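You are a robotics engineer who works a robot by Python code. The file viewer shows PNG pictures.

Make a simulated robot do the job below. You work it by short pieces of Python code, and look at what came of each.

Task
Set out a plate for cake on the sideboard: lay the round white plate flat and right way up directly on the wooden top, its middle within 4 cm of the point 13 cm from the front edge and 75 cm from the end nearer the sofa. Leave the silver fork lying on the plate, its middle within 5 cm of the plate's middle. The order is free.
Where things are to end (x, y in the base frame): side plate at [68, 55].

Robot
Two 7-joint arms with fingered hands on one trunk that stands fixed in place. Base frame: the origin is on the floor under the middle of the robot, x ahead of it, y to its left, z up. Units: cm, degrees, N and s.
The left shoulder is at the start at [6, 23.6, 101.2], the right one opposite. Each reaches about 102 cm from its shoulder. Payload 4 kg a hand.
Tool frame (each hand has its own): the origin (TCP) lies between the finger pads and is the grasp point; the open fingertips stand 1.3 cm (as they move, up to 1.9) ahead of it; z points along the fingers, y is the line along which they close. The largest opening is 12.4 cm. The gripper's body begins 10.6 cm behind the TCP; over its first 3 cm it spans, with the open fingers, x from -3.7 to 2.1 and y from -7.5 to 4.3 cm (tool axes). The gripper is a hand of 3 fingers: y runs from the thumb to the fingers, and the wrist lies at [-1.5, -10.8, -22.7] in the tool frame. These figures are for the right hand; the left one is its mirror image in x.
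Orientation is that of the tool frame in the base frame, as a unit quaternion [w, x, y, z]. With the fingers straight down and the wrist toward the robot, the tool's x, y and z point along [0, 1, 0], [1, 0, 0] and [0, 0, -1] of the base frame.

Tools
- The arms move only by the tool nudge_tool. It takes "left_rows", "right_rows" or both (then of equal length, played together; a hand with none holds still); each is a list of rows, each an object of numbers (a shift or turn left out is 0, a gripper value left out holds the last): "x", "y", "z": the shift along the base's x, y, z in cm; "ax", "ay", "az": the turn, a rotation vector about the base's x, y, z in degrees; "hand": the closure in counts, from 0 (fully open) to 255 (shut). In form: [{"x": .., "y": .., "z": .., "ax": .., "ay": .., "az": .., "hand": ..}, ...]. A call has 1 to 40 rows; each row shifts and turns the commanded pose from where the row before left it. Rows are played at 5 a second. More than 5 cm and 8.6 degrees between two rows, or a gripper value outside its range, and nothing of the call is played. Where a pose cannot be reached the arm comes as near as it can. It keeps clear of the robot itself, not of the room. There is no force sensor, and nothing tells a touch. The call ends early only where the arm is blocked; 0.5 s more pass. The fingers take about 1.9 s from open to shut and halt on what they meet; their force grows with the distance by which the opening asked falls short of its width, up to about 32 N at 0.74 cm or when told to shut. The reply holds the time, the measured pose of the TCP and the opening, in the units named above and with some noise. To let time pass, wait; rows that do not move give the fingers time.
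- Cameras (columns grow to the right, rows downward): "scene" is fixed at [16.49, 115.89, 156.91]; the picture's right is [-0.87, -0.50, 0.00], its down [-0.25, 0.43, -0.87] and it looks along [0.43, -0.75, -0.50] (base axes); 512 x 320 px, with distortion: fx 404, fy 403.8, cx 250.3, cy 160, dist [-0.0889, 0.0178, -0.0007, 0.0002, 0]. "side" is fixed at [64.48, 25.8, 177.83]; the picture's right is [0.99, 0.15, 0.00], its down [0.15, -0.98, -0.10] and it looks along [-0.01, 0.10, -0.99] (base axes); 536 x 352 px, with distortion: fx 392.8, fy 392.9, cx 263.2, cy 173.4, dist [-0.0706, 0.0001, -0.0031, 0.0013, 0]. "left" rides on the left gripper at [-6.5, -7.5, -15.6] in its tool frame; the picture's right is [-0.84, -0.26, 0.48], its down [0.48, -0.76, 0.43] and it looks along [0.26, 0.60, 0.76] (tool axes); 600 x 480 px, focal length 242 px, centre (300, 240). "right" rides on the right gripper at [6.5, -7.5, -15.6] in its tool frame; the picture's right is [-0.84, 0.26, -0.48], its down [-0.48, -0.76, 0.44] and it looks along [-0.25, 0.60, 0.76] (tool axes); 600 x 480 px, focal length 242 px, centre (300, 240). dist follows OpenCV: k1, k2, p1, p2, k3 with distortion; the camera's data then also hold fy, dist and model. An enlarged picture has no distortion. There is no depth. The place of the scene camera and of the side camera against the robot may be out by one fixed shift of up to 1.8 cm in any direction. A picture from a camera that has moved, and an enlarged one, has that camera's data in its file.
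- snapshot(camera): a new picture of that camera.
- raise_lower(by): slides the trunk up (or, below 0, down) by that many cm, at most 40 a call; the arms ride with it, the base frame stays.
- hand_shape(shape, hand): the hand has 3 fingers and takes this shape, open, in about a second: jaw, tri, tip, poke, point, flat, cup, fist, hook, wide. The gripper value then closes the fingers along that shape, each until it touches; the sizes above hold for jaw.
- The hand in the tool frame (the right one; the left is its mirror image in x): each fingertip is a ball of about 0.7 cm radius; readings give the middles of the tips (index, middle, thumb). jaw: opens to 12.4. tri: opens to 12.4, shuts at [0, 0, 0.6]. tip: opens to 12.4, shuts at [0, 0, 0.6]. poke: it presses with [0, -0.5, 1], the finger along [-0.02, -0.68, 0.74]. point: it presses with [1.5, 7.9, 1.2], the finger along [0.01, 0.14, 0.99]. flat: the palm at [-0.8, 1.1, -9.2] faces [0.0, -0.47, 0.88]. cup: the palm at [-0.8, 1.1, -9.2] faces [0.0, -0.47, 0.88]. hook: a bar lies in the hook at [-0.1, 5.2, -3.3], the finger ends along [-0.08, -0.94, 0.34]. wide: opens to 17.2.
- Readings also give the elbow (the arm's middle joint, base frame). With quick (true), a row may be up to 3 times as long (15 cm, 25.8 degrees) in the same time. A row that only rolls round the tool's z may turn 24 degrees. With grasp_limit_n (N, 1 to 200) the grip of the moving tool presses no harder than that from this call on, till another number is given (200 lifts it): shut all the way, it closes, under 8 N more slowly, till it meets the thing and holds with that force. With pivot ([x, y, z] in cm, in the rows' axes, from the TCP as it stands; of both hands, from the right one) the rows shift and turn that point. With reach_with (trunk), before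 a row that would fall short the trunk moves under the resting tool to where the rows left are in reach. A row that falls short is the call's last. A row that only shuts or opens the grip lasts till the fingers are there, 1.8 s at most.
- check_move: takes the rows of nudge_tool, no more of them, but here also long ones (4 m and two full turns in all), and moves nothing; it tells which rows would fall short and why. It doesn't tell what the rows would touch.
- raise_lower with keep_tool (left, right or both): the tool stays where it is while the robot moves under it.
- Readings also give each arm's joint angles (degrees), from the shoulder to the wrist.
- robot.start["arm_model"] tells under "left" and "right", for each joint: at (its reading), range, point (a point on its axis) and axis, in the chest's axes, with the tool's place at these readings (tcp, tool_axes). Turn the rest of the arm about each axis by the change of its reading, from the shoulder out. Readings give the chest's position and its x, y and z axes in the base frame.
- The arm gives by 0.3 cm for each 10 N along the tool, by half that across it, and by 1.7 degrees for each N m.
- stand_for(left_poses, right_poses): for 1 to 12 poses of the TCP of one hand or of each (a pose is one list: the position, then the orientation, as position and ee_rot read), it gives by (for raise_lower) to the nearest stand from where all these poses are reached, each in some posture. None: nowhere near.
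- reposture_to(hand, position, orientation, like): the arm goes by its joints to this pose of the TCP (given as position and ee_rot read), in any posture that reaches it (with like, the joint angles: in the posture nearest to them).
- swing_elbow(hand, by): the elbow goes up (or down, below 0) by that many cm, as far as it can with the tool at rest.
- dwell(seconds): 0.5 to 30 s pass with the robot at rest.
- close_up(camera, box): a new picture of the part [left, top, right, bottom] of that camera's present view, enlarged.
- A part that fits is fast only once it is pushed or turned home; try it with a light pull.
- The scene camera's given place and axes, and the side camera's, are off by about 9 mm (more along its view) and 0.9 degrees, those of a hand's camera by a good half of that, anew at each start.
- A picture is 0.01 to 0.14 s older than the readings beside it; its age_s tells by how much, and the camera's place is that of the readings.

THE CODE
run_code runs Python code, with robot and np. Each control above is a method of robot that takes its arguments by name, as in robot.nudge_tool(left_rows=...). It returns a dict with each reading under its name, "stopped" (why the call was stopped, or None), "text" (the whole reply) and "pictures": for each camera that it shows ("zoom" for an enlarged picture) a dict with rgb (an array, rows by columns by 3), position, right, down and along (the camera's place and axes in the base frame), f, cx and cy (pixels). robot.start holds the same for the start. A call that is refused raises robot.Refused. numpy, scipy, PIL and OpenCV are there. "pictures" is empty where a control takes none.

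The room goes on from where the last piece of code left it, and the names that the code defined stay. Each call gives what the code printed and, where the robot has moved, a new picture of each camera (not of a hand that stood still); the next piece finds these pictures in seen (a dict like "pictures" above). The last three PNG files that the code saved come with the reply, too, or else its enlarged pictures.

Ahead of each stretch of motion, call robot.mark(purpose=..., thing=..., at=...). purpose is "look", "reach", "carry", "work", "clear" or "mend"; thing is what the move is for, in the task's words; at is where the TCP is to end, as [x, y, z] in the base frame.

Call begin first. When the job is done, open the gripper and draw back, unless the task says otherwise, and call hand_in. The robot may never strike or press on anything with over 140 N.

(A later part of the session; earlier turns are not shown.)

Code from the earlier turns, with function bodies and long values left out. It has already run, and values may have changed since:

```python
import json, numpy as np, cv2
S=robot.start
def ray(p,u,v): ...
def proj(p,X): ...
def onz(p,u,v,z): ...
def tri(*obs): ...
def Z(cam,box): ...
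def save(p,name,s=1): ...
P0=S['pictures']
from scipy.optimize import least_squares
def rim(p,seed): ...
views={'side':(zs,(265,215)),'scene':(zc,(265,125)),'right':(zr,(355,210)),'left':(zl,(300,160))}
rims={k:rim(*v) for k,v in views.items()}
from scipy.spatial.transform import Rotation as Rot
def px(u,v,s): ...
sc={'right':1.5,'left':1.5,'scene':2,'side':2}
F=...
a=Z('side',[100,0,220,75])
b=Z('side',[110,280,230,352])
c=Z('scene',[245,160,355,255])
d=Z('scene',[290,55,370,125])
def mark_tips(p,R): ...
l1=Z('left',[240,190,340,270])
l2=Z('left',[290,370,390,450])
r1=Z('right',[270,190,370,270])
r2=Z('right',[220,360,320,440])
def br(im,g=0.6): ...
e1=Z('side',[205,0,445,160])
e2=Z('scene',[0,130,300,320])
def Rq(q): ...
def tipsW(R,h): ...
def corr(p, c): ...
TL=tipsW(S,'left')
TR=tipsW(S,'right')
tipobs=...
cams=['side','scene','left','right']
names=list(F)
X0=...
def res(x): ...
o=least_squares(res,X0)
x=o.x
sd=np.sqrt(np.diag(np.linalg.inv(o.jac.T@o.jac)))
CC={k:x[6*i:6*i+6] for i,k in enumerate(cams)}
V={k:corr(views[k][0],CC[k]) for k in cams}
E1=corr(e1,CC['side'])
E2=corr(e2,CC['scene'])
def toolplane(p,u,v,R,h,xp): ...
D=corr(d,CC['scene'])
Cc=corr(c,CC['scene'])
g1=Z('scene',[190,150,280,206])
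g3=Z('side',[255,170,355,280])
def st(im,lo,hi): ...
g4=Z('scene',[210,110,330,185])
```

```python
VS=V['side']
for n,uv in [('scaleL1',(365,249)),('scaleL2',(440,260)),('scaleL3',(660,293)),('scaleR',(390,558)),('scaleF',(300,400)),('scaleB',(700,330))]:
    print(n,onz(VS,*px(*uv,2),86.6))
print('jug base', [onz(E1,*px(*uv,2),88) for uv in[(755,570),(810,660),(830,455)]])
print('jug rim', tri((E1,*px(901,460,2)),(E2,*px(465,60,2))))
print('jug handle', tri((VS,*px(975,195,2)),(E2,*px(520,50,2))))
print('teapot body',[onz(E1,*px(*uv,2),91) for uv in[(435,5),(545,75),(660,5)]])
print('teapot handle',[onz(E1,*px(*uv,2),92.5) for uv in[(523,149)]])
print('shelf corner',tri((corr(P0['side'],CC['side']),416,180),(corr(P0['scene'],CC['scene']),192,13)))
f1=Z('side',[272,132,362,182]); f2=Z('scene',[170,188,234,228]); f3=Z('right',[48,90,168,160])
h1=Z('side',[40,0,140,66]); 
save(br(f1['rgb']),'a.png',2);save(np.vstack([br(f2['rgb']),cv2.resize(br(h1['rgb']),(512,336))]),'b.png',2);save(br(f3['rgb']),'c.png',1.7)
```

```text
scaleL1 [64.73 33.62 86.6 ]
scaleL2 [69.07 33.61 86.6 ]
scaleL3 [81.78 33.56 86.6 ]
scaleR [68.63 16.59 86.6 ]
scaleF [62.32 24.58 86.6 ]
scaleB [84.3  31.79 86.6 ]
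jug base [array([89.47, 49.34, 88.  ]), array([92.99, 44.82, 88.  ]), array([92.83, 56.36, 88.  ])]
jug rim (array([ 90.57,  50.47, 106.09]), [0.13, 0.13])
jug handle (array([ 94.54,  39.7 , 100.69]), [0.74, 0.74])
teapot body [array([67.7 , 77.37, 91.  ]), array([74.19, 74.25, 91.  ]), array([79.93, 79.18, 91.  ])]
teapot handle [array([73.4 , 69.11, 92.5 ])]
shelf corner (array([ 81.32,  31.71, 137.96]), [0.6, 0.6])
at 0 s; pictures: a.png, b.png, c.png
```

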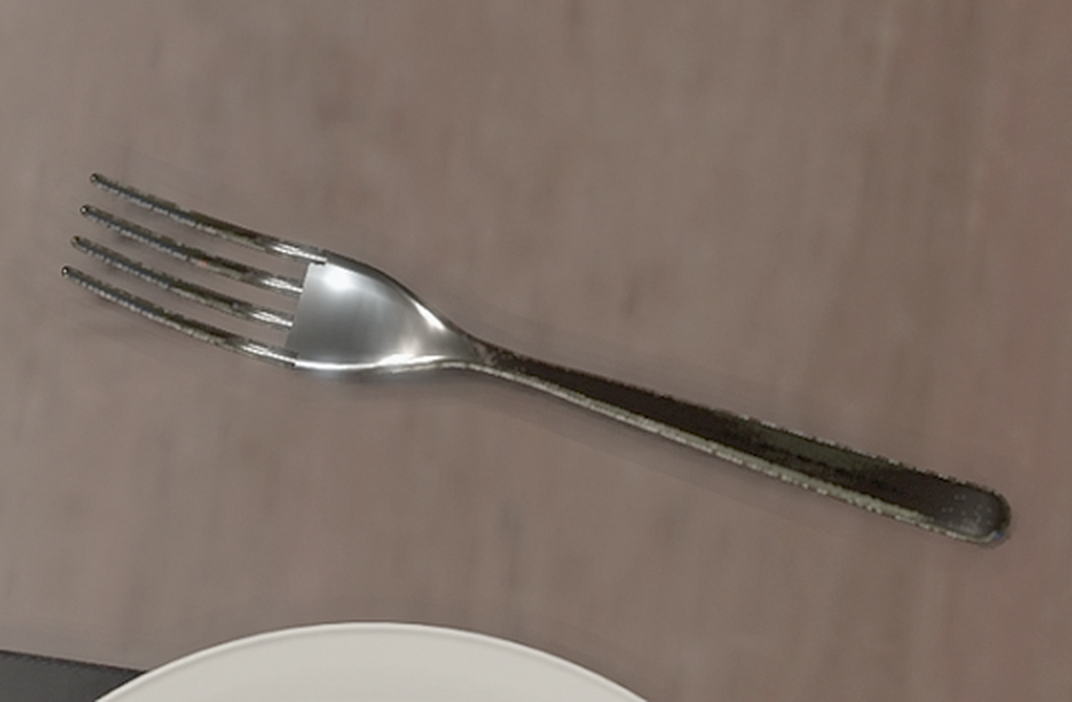

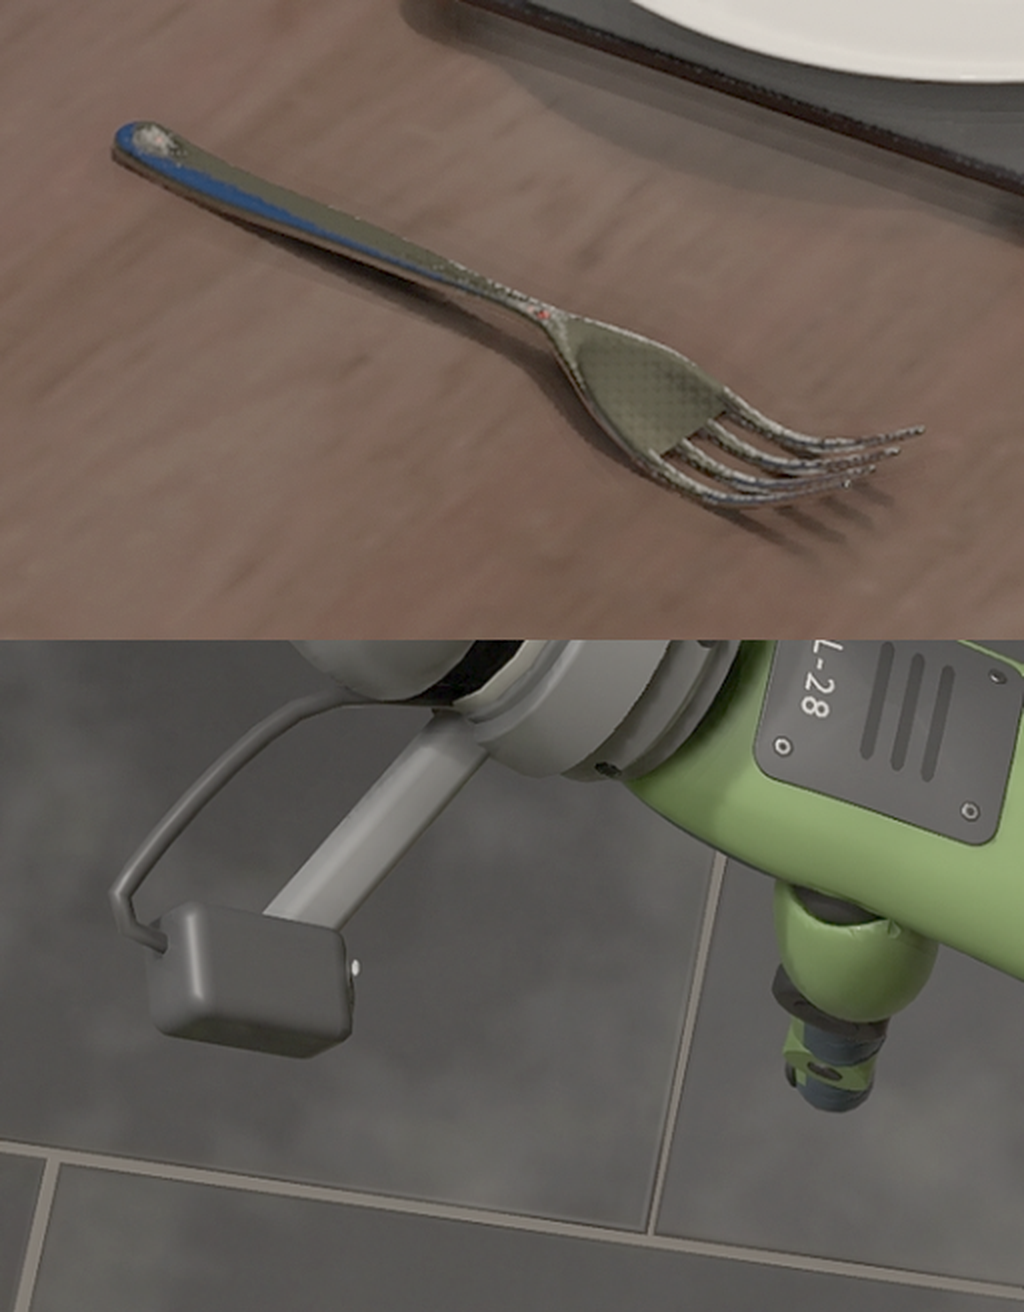

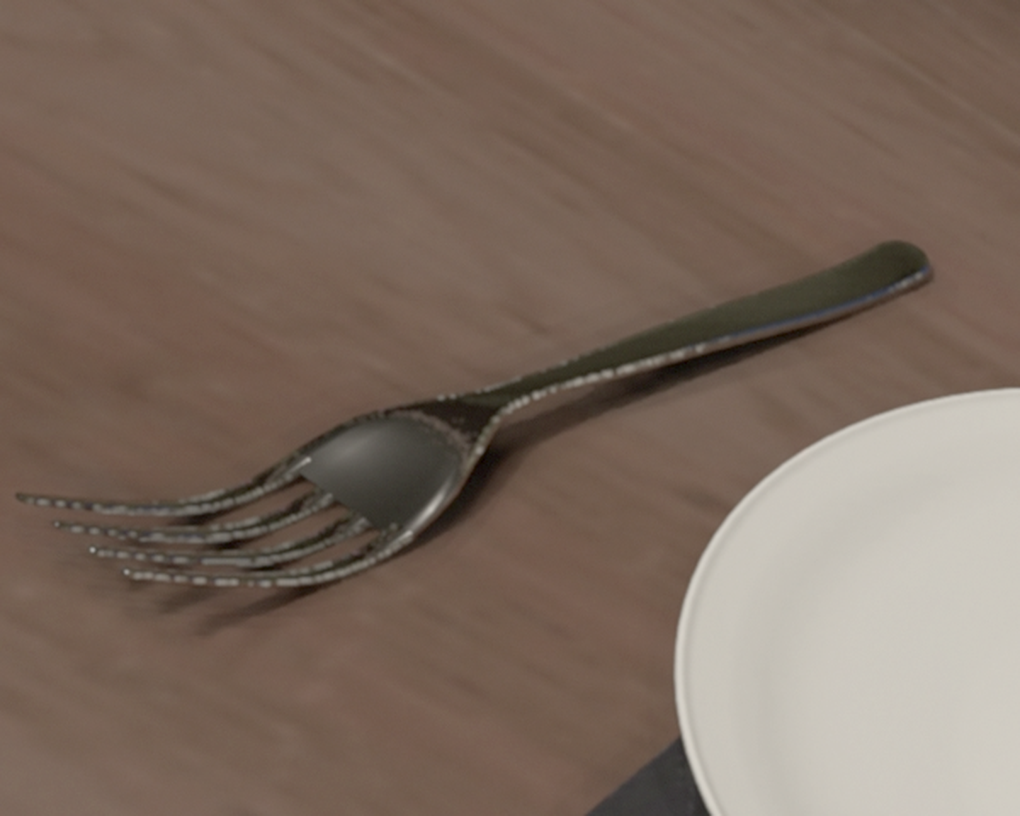

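```python
def ori(az,th):
    a_,t=np.radians([az,th]);o=np.array([np.cos(a_),np.sin(a_),0]);u=np.array([0,0,1.])
    z=-o*np.cos(t)-u*np.sin(t);y=o*np.sin(t)-u*np.cos(t)
    return np.stack([np.cross(y,z),y,z],1)
def quat(M):
    q=Rot.from_matrix(M).as_quat();return [q[3],*q[:3]]
cmd=dict(p=np.array(S['left_position'],float),M=Rq(S['left_ee_rot']),h=0)
def mkrows(poses,start=None):
    s=start or cmd;p,M=s['p'],s['M'];rows=[]
    for P_,M_,h in poses:
        dp=np.array(P_)-p;rv=np.degrees(Rot.from_matrix(M_@M.T).as_rotvec())
        r=dict(x=dp[0],y=dp[1],z=dp[2],ax=rv[0],ay=rv[1],az=rv[2])
        r={k:round(float(v),4) for k,v in r.items()}
        if h is not None:r['hand']=int(round(h))
        rows.append(r);p,M=np.array(P_),M_
    return rows
def mx(rows): return max(np.linalg.norm([r['x'],r['y'],r['z']]) for r in rows),max(np.linalg.norm([r['ax'],r['ay'],r['az']]) for r in rows)
LOG=[]
def go(poses,**kw):
    rows=mkrows(poses);R=robot.nudge_tool(left_rows=rows,**kw)
    cmd['p']=np.array(poses[-1][0],float);cmd['M']=poses[-1][1]
    if poses[-1][2] is not None: cmd['h']=poses[-1][2]
    LOG.append(R)
    print('stopped',R['stopped'],'t',R['t'],'pos',R['left_position'],'cmd',cmd['p'],'roterr',np.degrees(Rot.from_matrix(Rq(R['left_ee_rot'])@cmd['M'].T).as_rotvec()),'open',R['left_opening'],'tips',R['left_fingertips'],'q',R['left_joint angles'],'elbow',R['left_elbow'])
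    return R
def ease(n):
    t=np.arange(1,n+1)/n;return 0.5*t+0.5*(0.5-0.5*np.cos(np.pi*t)) if False else 0.5-0.5*np.cos(np.pi*t)
def bez(pts,s):
    pts=[np.array(p,float) for p in pts]
    while len(pts)>1: pts=[(1-s)*a_+s*b_ for a_,b_ in zip(pts,pts[1:])]
    return pts[0]
pre=np.array([75.07,37.6,91.2])
path=[(bez([cmd['p'],[55,52,104],[73,43,99],pre],s),ori(90*s,90-55*s),min(1,s*1.15)*205) for s in ease(22)]
rows=mkrows(path);print(mx(rows))
print(robot.check_move(left_rows=rows)['text'])
more=[([75.07,33.6,88.3],ori(90,35),None),([75.07,33.6,93],ori(90,12),None),([62.3,61.8,92],ori(130,12),None),([62.3,61.8,86.3],ori(130,50),None),([60,64,95],ori(130,55),None),([76.5,40.5,95],ori(80,90),None),([76.5,40.5,86],ori(80,90),None),([68,55,90],ori(80,90),None)]
print(robot.check_move(left_rows=mkrows(path+more))['text'])
```

```text
(np.float64(3.4218292680962326), np.float64(7.504301937555551))
every row is in reach
left fingertips at the last pose, as now bent (base frame): [[75.7, 41.0, 85.4], [74.0, 41.0, 85.4], [74.9, 33.3, 96.8]]
every row is in reach
left fingertips at the last pose, as now bent (base frame): [[69.8, 61.5, 89.6], [68.1, 61.8, 89.6], [66.6, 48.0, 89.9]]
at 0 s; pictures: scene, side
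```

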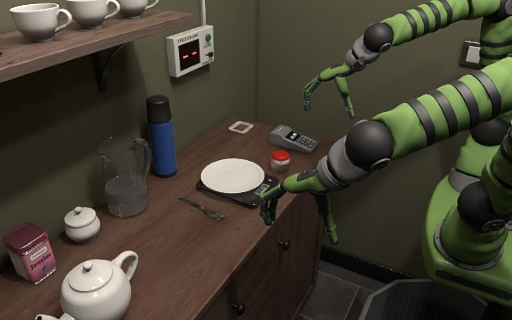

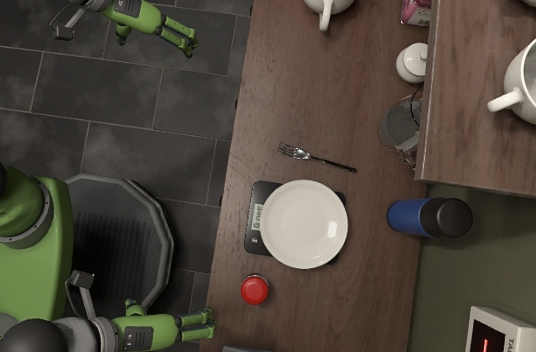

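```python
robot.mark(purpose='reach',thing='round white plate',at=[75.1,33.8,88.6])
R1=go(path)
```

```text
stopped None t 6.0 pos [74.96, 37.39, 91.28] cmd [75.07 37.6  91.2 ] roterr [-0.03  0.1  -0.31] open 2.38 tips [[-0.84, 1.89, 0.52], [0.91, 1.92, 0.41], [-0.04, -1.93, 0.78]] q [20.4, 50.0, 8.4, 49.5, -8.6, 80.4, 76.2] elbow [37.25, 41.56, 118.52]
at 6 s; pictures: scene, left, side
```

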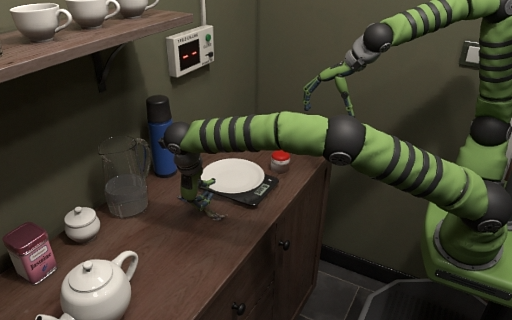

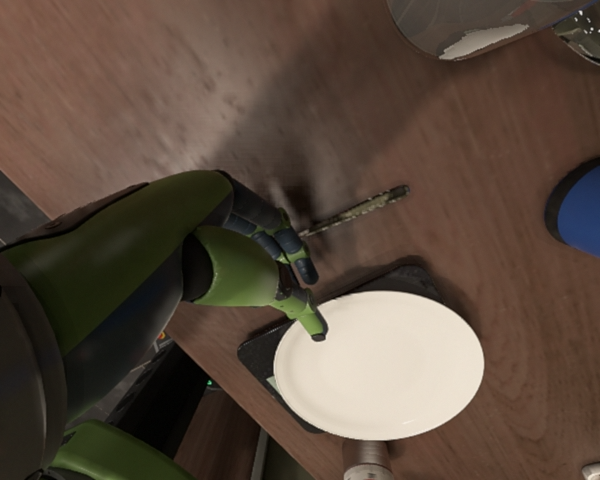

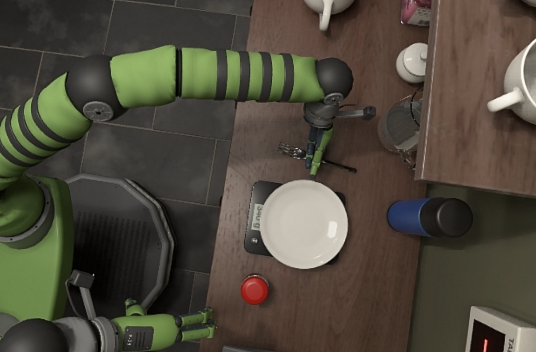

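```python
PL=x[27:31].copy()
def overlay(p,cam,R,plate=PL,extra=[]):
    q=corr(p,CC[cam]);im=br(p['rgb'],0.75).copy()
    def line(P,col):
        uv=proj(q,P);cv2.polylines(im,[(uv*8).astype(np.int32)],False,col,1,cv2.LINE_AA,3)
    t=np.linspace(0,2*np.pi,100)
    if plate is not None:
        for P in np.stack([plate[0]+plate[3]*np.cos(t),plate[1]+plate[3]*np.sin(t),0*t+plate[2]],1):
            u,v=proj(q,P)[0];cv2.circle(im,(int(u*8),int(v*8)),8,(0,0,255),-1,cv2.LINE_AA,3)
    for P in extra:
        u,v=proj(q,P)[0];cv2.circle(im,(int(u*8),int(v*8)),10,(0,255,255),-1,cv2.LINE_AA,3)
    for X in tipsW(R,'left'):
        u,v=proj(q,X)[0];r=0.7*q['f']/((X-q['position'])@q['along'])
        cv2.circle(im,(int(u*8),int(v*8)),int(r*8),(255,0,0),1,cv2.LINE_AA,3)
    return im
ex=[[xx,33.6,86.6] for xx in range(64,84)]+[x[31+3*j:34+3*j] for j in range(len(names))]
k1=Z('left',[230,170,500,450]);k2=Z('scene',[165,160,255,225]);k3=Z('right',[60,90,200,210]);k4=Z('side',[275,125,365,200])
save(overlay(k1,'left',R1,extra=ex),'a.png',1.7);save(overlay(k2,'scene',R1,extra=ex),'b.png',2.2);save(overlay(k3,'right',R1,extra=ex),'c.png',1.7)
print(tipsW(R1,'left'))
K=rim(k1,(370,340));q=corr(k1,CC['left'])
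for z in (88.3,88.67,89):
    pts=np.array([onz(q,u,v,z) for u,v in K[0][::4]])
    r=least_squares(lambda q:np.hypot(pts[:,0]-q[0],pts[:,1]-q[1])-q[2],[70,15,9],loss='soft_l1',f_scale=.05);print(z,r.x,np.std(r.fun))
```

```text
[[75.8  38.04 89.43]
 [74.05 38.16 89.47]
 [74.99 35.64 92.41]]
88.3 [74.29 24.14 10.41] 0.037613659504890554
88.67 [74.43 24.59 10.2 ] 0.03685022933031054
89 [74.55 24.99 10.01] 0.03616944793671374
at 6 s; pictures: a.png, b.png, c.png
```

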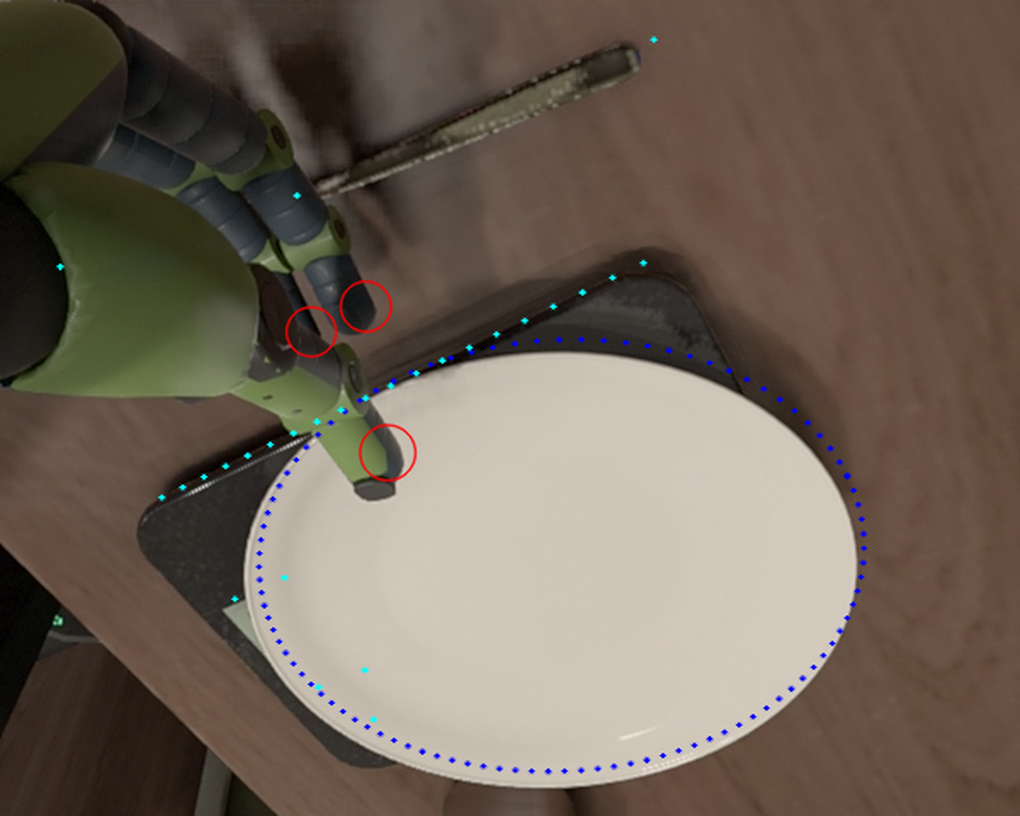

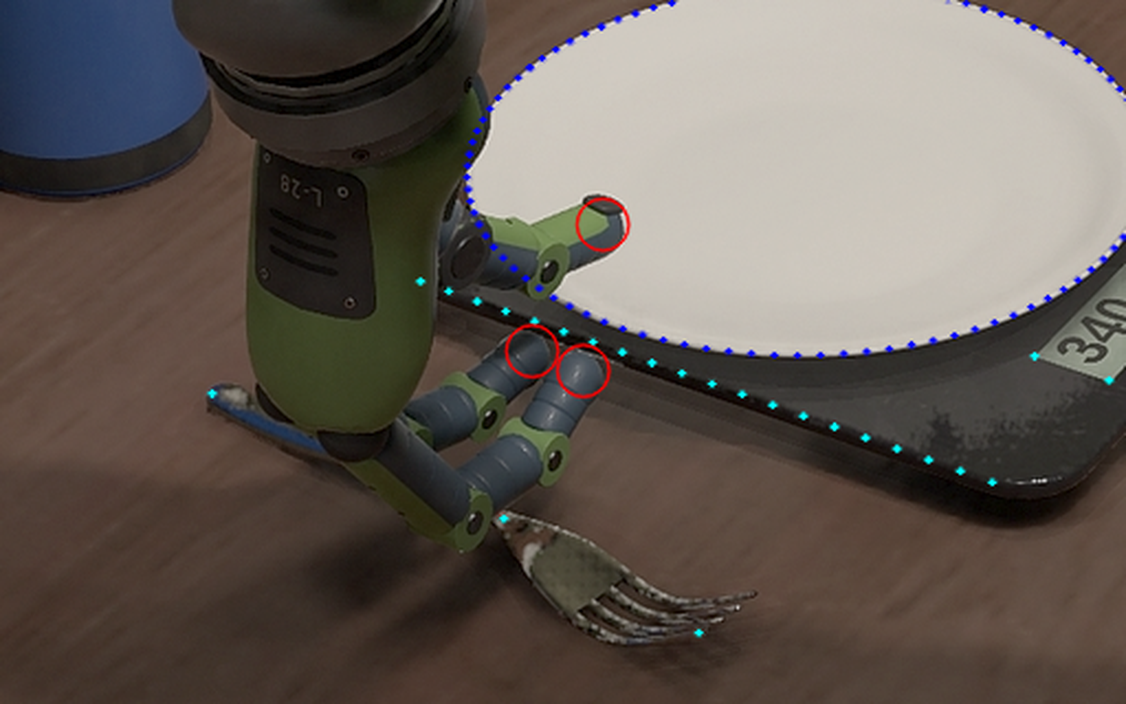

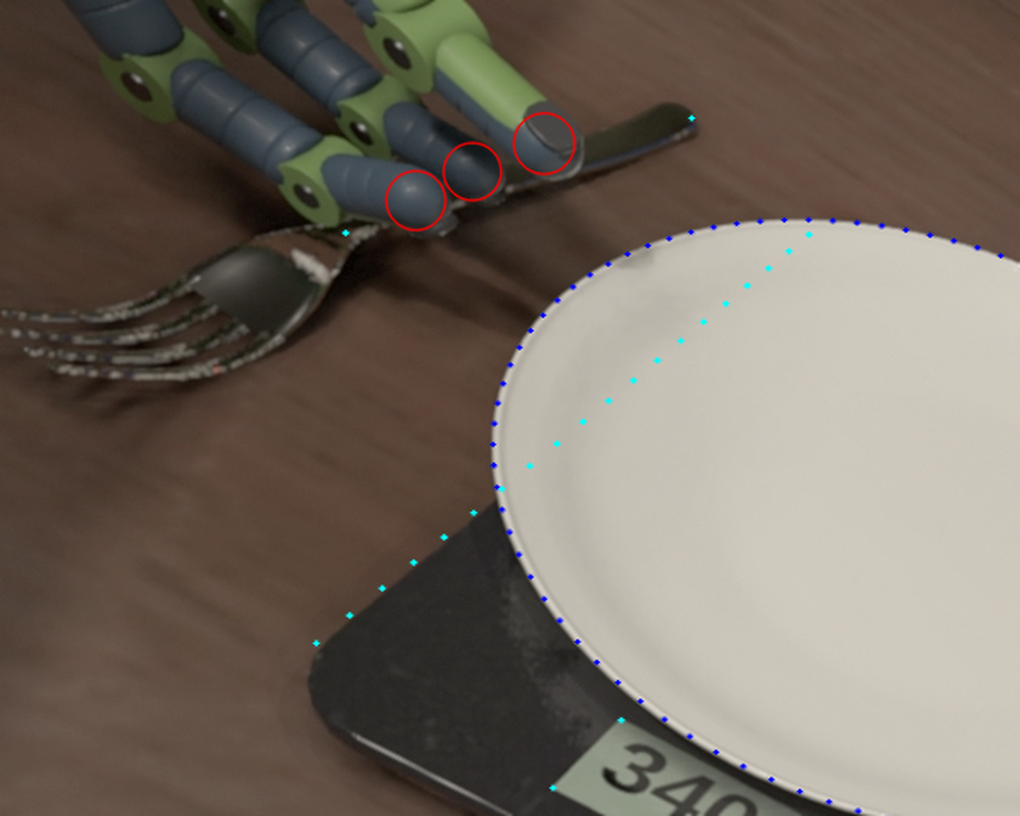

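```python
def camtool(R,p,h='left'):
    M=Rq(R[h+'_ee_rot']);return M.T@(p['position']-np.array(R[h+'_position'])),M.T@np.stack([p['right'],p['down'],p['along']],1)
print(camtool(S,P0['left'])[0])
sn=[robot.snapshot(camera='left') for i in range(6)]
print(sn[0].keys())
for s_ in sn:
    p=s_['pictures']['left'];print(p['position'],p['along'],s_.get('left_position'),s_.get('left_joint angles'),s_.get('t'))
print(k1['position'],k1['along'])
M=Rq(R1['left_ee_rot']);print(np.array(R1['left_position'])+M@[-6.5,-7.5,-15.6], cmd['p']+cmd['M']@[-6.5,-7.5,-15.6])
k5=Z('left',[260,235,360,345]);save(br(k5['rgb']),'a.png',1.7)
save(br(k3['rgb']),'b.png',1.7);save(br(k4['rgb']),'c.png',2)
```

```text
[ -6.72  -7.47 -15.48]
dict_keys(['stopped', 'text', 'taken', 'pictures'])
[ 81.42  45.93 106.5 ] [-0.26 -0.28 -0.92] None None None
[ 81.42  45.93 106.5 ] [-0.26 -0.28 -0.92] None None None
[ 81.42  45.93 106.5 ] [-0.26 -0.28 -0.92] None None None
[ 81.42  45.93 106.5 ] [-0.26 -0.28 -0.92] None None None
[ 81.42  45.93 106.5 ] [-0.26 -0.28 -0.92] None None None
[ 81.42  45.93 106.5 ] [-0.26 -0.28 -0.92] None None None
[ 81.42  45.93 106.5 ] [-0.26 -0.28 -0.92]
[ 81.53  45.84 106.36] [ 81.57  46.08 106.29]
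at 6 s; pictures: a.png, b.png, c.png
```

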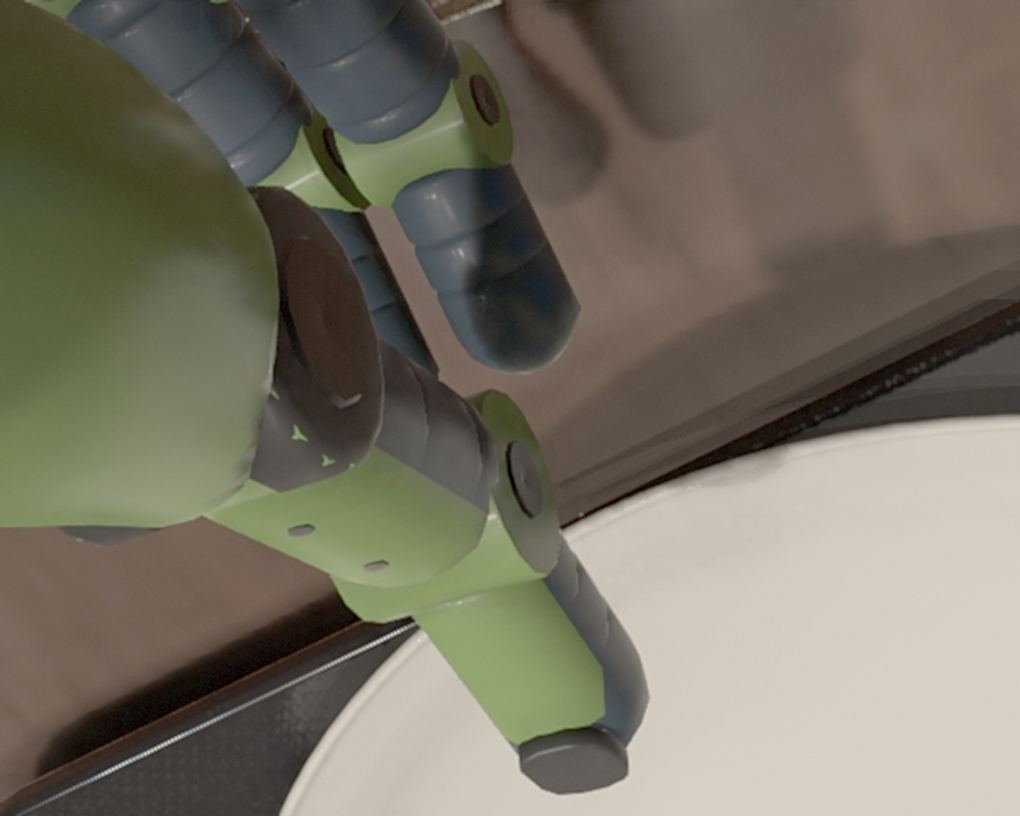

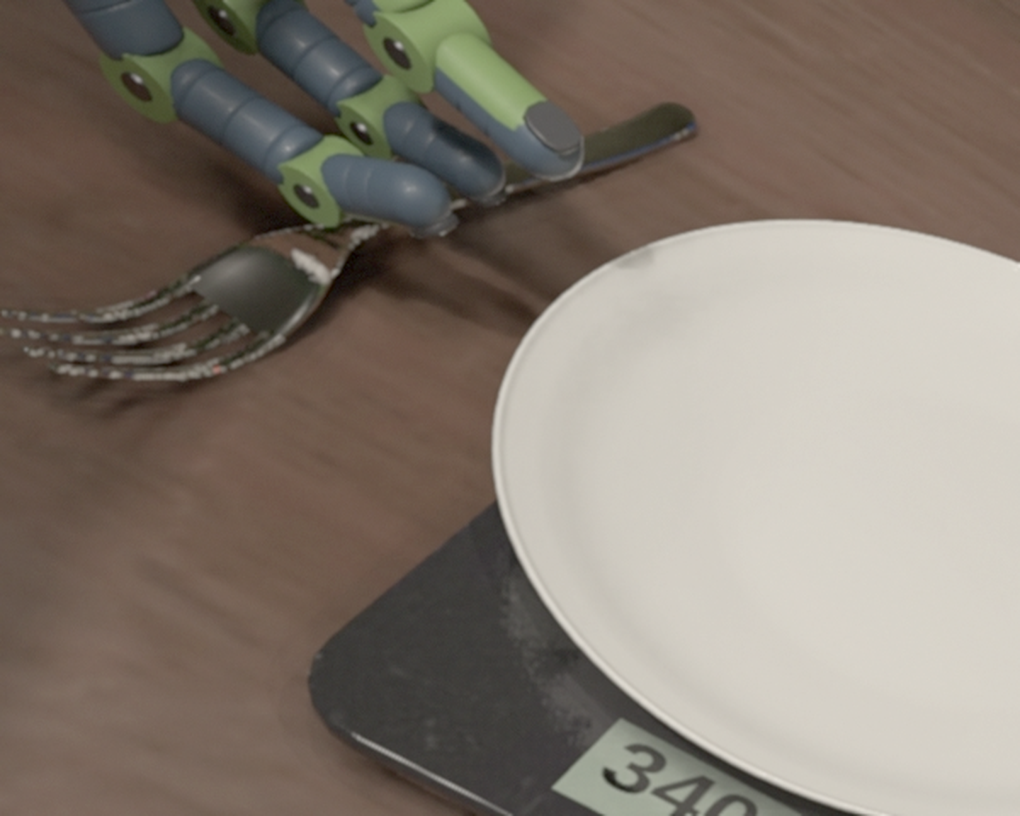

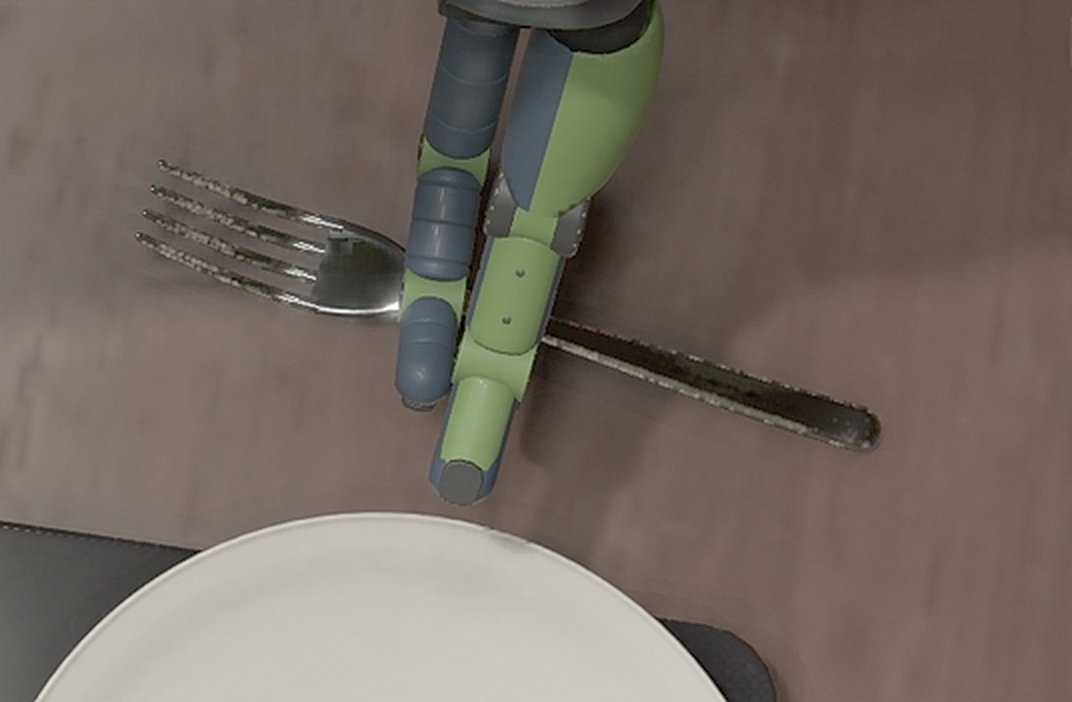

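```python
K2=corr(k2,CC['scene']);K3=corr(k3,CC['right']);K4=corr(k4,CC['side'])
J={'mtip':[(583,372),(421,199),(423,372)],'mDIP':[(553,461),(306,196)],'mPIP':[(475,522),(134,86)],'itip':[(533,350),(477,171)],'iDIP':[(488,418),(360,130)],'ttip':[(603,222),(548,147),(463,473)],'tIP':[(548,271),(397,53)]}
for n,o_ in J.items():
    X,e=tri(*[(p,*px(*uv,s)) for p,uv,s in zip((K2,K3,K4),o_,(2.2,1.7,2))]);print(n,X,e,cmd['M'].T@(X-cmd['p']))
F1=corr(f1,CC['side']);F2=corr(f2,CC['scene']);F3=corr(f3,CC['right'])
FK={'tine1':[(94,178),(846,484),(20,497)],'tine4':[(65,271),(922,430),(126,573)],'baseL':[(326,254),(652,455),(300,462)],'baseR':[(296,364),(726,400),(392,537)],'neck':[(490,358),(535,312),(495,398)],'end':[(1008,522),(117,135),(925,258)]}
for n,o_ in FK.items():
    X,e=tri(*[(p,*px(*uv,s)) for p,uv,s in zip((F1,F2,F3),o_,(2,2,1.7))]);print(n,X,e)
print('handle edges',[onz(F1,*px(*uv,2),z) for uv,z in [((490,342),86),((483,374),86),((600,375),85.9),((590,412),85.9),((750,418),85.6),((735,465),85.6)]])
```

```text
mtip [74.17 38.26 89.45] [0.14, 0.12, 0.19] [0.9  1.82 0.47]
mDIP [73.52 40.47 88.17] [0.02, 0.02] [ 1.55  4.13 -0.61]
mPIP [73.42 44.11 88.61] [0.03, 0.03] [ 1.65  5.86 -3.84]
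itip [75.85 37.98 89.43] [0.04, 0.04] [-0.78  1.67  0.71]
iDIP [75.52 40.56 88.91] [0.03, 0.03] [-0.45  3.58 -1.11]
ttip [75.09 35.64 92.39] [0.1, 0.09, 0.16] [-0.02 -2.09  0.92]
tIP [74.66 38.66 92.78] [0.0, 0.0] [ 0.41 -0.68 -1.77]
tine1 [67.17 43.08 86.87] [0.07, 0.08, 0.02]
tine4 [66.85 41.14 86.85] [0.08, 0.09, 0.02]
baseL [71.94 42.44 85.16] [0.22, 0.22, 0.04]
baseR [71.64 40.33 85.05] [0.18, 0.1, 0.13]
neck [75.38 40.88 85.91] [0.2, 0.09, 0.2]
end [86.46 39.17 84.85] [0.06, 0.02, 0.05]
handle edges [array([75.53, 41.15, 86.  ]), array([75.47, 40.49, 86.  ]), array([77.8 , 40.83, 85.9 ]), array([77.7 , 40.06, 85.9 ]), array([80.93, 40.45, 85.6 ]), array([80.75, 39.46, 85.6 ])]
at 6 s; pictures: none, as the robot has not moved
```

```python
def bytip(tip,az,th,tt=(0,1.75,0.6)):
    M=ori(az,th);return np.array(tip)-M@np.array(tt),M
t0=cmd['p']+cmd['M']@[0,1.75,0.6];print(t0)
path=[]
for s in ease(7):
    tip=bez([t0,[75.1,36.3,87.6],[75.1,35.6,87.25],[75.1,34.05,87.27]],s)
    P_,M_=bytip(tip,90,35+6*min(1,s*1.6));path.append((P_,M_,205));print(tip,P_)
robot.mark(purpose='reach',thing='round white plate',at=[float(v) for v in path[-1][0].round(1)])
R2=go(path)
k2=Z('scene',[180,165,250,215]);k3=Z('right',[75,95,195,205]);k1=Z('left',[240,215,400,365])
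save(overlay(k1,'left',R2,extra=ex),'a.png',1.5);save(overlay(k2,'scene',R2,extra=ex),'b.png',2);save(overlay(k3,'right',R2,extra=ex),'c.png',1.7)
print(tipsW(R2,'left'))
```

```text
[75.07 38.11 89.42]
[75.07 37.85 89.16] [75.07 37.32 90.94]
[75.08 37.19 88.54] [75.08 36.63 90.3 ]
[75.09 36.39 87.9 ] [75.09 35.76 89.64]
[75.1  35.59 87.48] [75.1 34.9 89.2]
[75.1  34.85 87.31] [75.1  34.15 89.02]
[75.1  34.27 87.27] [75.1  33.58 88.98]
[75.1  34.05 87.27] [75.1  33.35 88.98]
stopped None t 7.8 pos [74.83, 33.28, 89.11] cmd [75.1  33.35 88.98] roterr [-0.18  0.01 -0.26] open 2.38 tips [[-0.84, 1.89, 0.52], [0.91, 1.92, 0.41], [-0.04, -1.93, 0.78]] q [15.1, 47.7, 5.6, 58.5, -12.6, 72.6, 81.9] elbow [37.18, 39.28, 120.76]
[[75.67 34.12 87.34]
 [73.92 34.23 87.39]
 [74.86 31.43 90.06]]
at 8 s; pictures: scene, left, side, a.png, b.png, c.png
```

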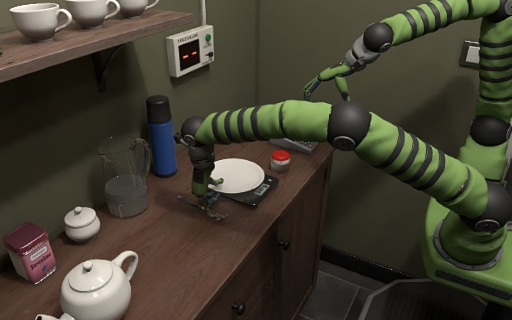

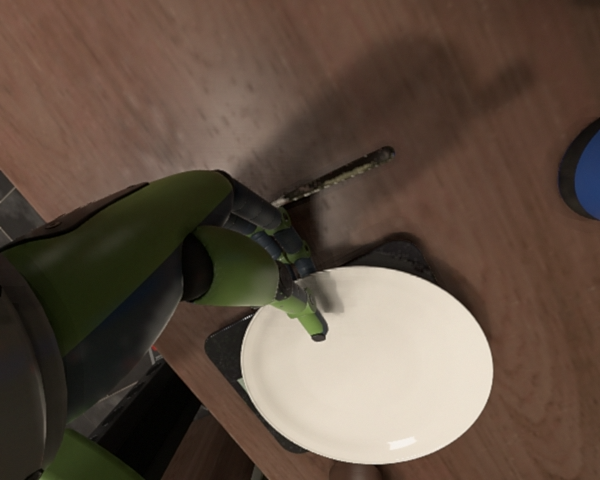

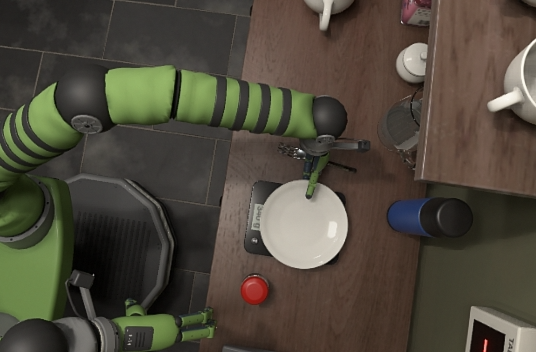

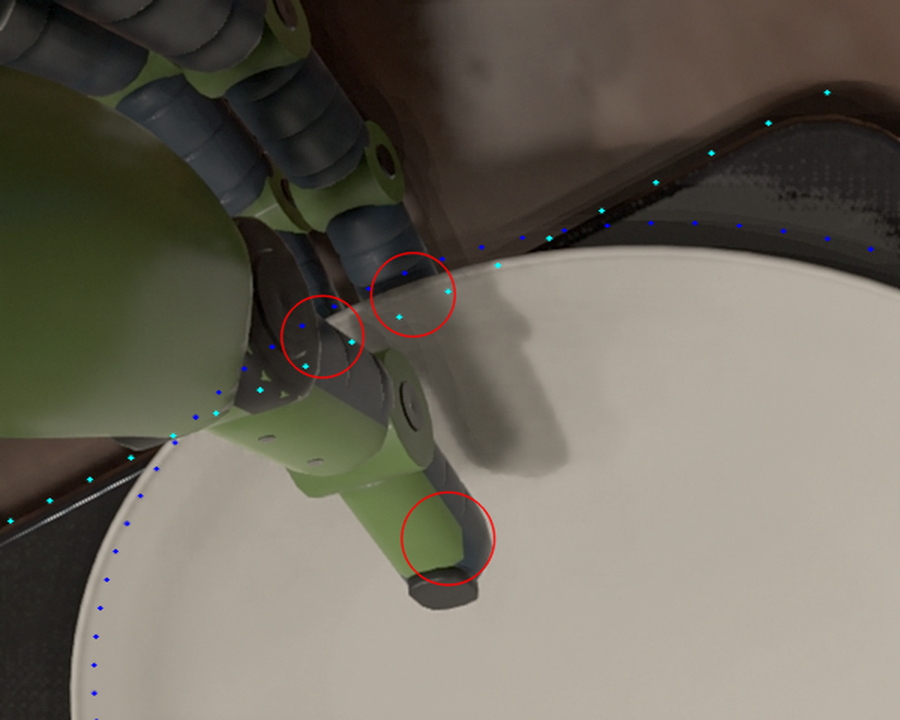

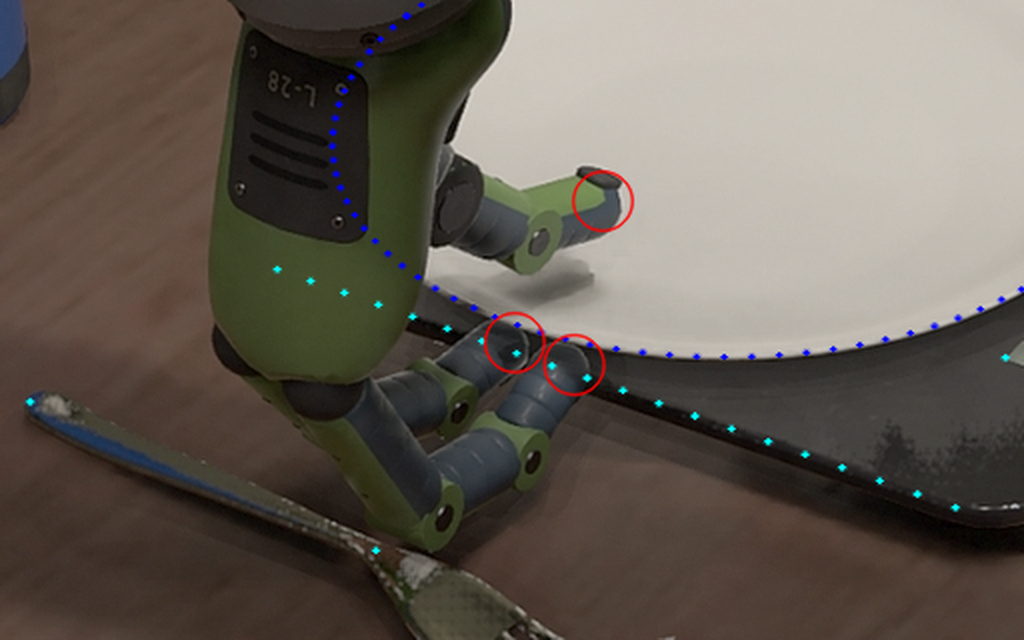

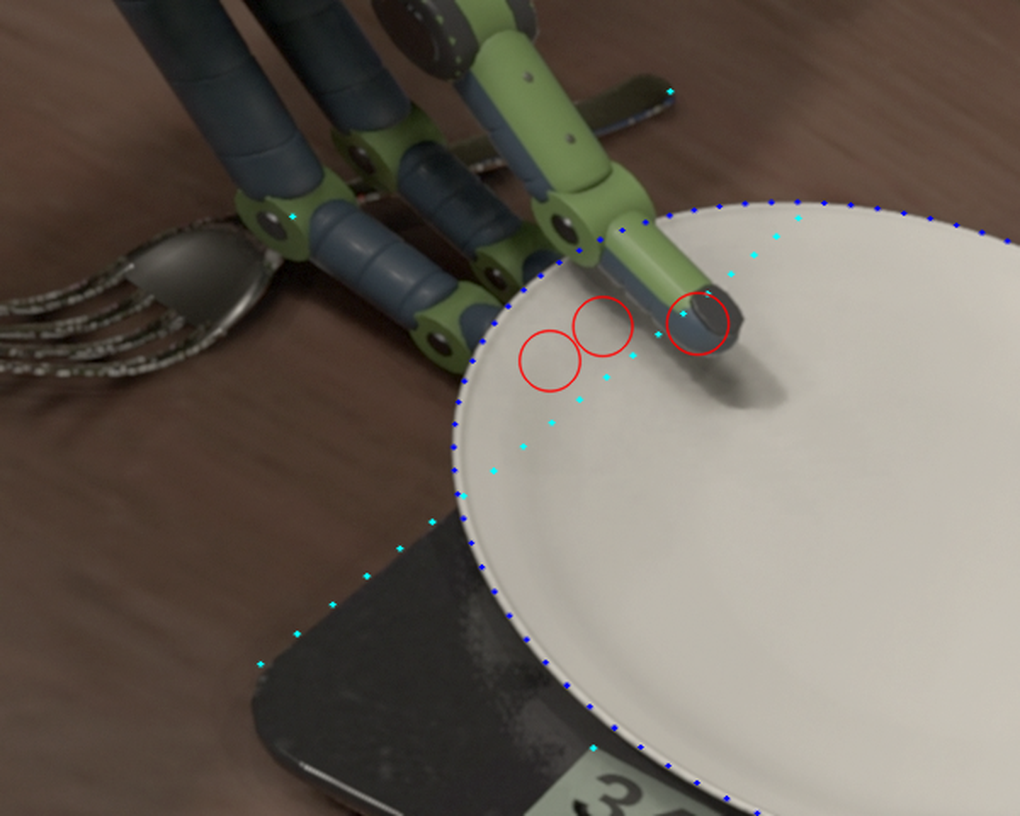

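```python
k6=Z('scene',[196,178,276,210]);save(br(k6['rgb'],0.6),'a.png',2.4)
k7=Z('scene',[200,182,232,202]);save(br(k7['rgb'],0.5),'b.png',2)
K2=corr(k2,CC['scene']);K3=corr(k3,CC['right'])
for n,o_ in {'mDIP':[(532,461),(440,341)],'mPIP':[(444,517),(272,226)],'iDIP':[(459,411),(498,275)],'ttip':[(600,201),(708,323)],'tIP':[(540,241),(566,229)]}.items():
    X,e=tri(*[(p,*px(*uv,s)) for p,uv,s in zip((K2,K3),o_,(2,1.7))]);print(n,X,e,cmd['M'].T@(X-cmd['p']))
```

```text
mDIP [73.61 36.6  86.29] [0.06, 0.06] [ 1.49  4.17 -0.68]
mPIP [73.54 40.17 87.01] [0.03, 0.03] [ 1.56  5.96 -3.84]
iDIP [75.63 36.59 86.97] [0.07, 0.07] [-0.53  3.64 -1.12]
ttip [75.05 31.32 89.97] [0.05, 0.05] [ 0.05 -2.08  0.89]
tIP [74.71 34.3  90.66] [0.02, 0.02] [ 0.39 -0.65 -1.81]
at 8 s; pictures: a.png, b.png
```

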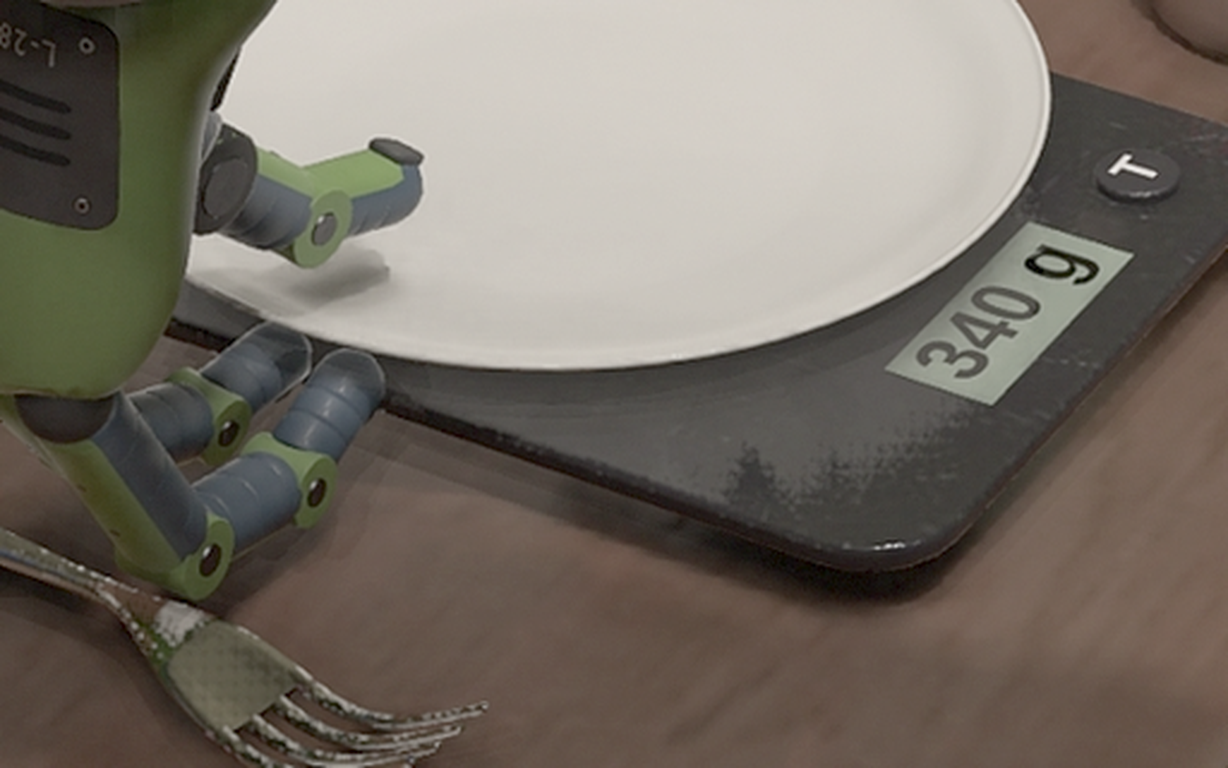

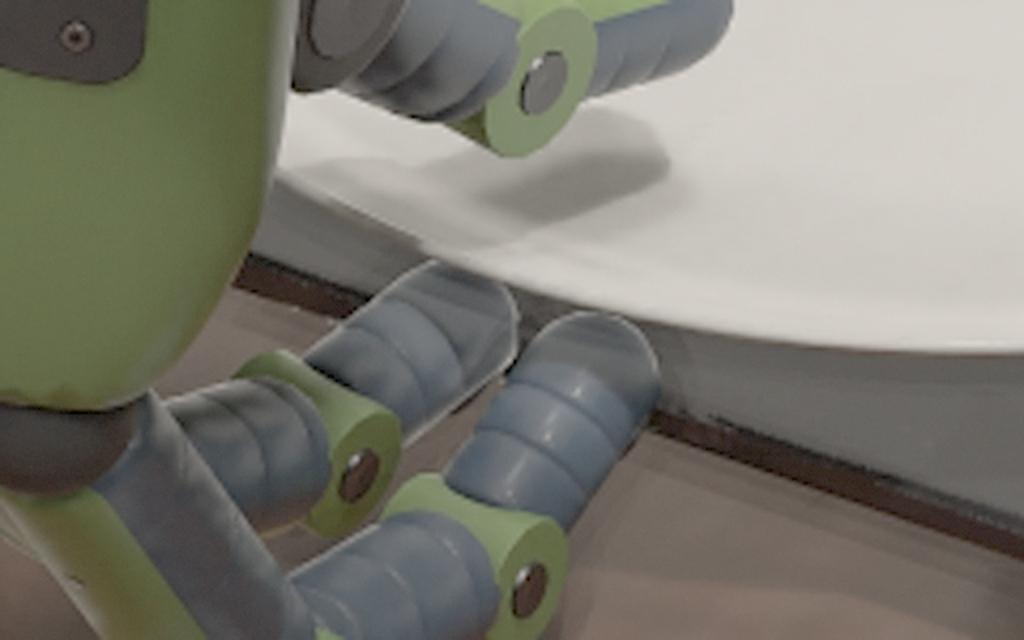

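```python
p0=cmd['p'].copy();M0=cmd['M']
path=[(p0+[0.05,-0.25,0.03],M0,205),(p0+[0.08,-0.45,0.07],M0,205),(p0+[0.08,-0.45,0.07],M0,255)]
robot.mark(purpose='reach',thing='round white plate',at=[float(v) for v in path[-1][0].round(1)])
R3=go(path)
def look(R,box2=[180,152,280,215],box3=[75,95,265,230]):
    global k1,k2,k3
    k2=Z('scene',box2);k3=Z('right',box3);k1=Z('left',[240,215,400,365])
    save(br(k1['rgb'],.75),'a.png',1.5);save(overlay(k2,'scene',R,extra=ex),'b.png',2.2);save(overlay(k3,'right',R,extra=ex),'c.png',1.7)
    print(tipsW(R,'left'))
look(R3)
```

```text
stopped None t 10.0 pos [74.96, 32.69, 89.08] cmd [75.18 32.9  89.05] roterr [-0.18  0.01 -0.26] open 0.57 tips [[-0.75, 1.57, 0.46], [0.89, 1.61, 0.39], [0.07, 0.16, 0.71]] q [14.7, 47.8, 5.6, 58.6, -12.5, 72.6, 82.4] elbow [37.07, 39.0, 120.78]
[[75.71 33.36 87.59]
 [74.07 33.45 87.61]
 [74.89 32.26 88.49]]
at 10 s; pictures: scene, left, side, a.png, b.png, c.png
```

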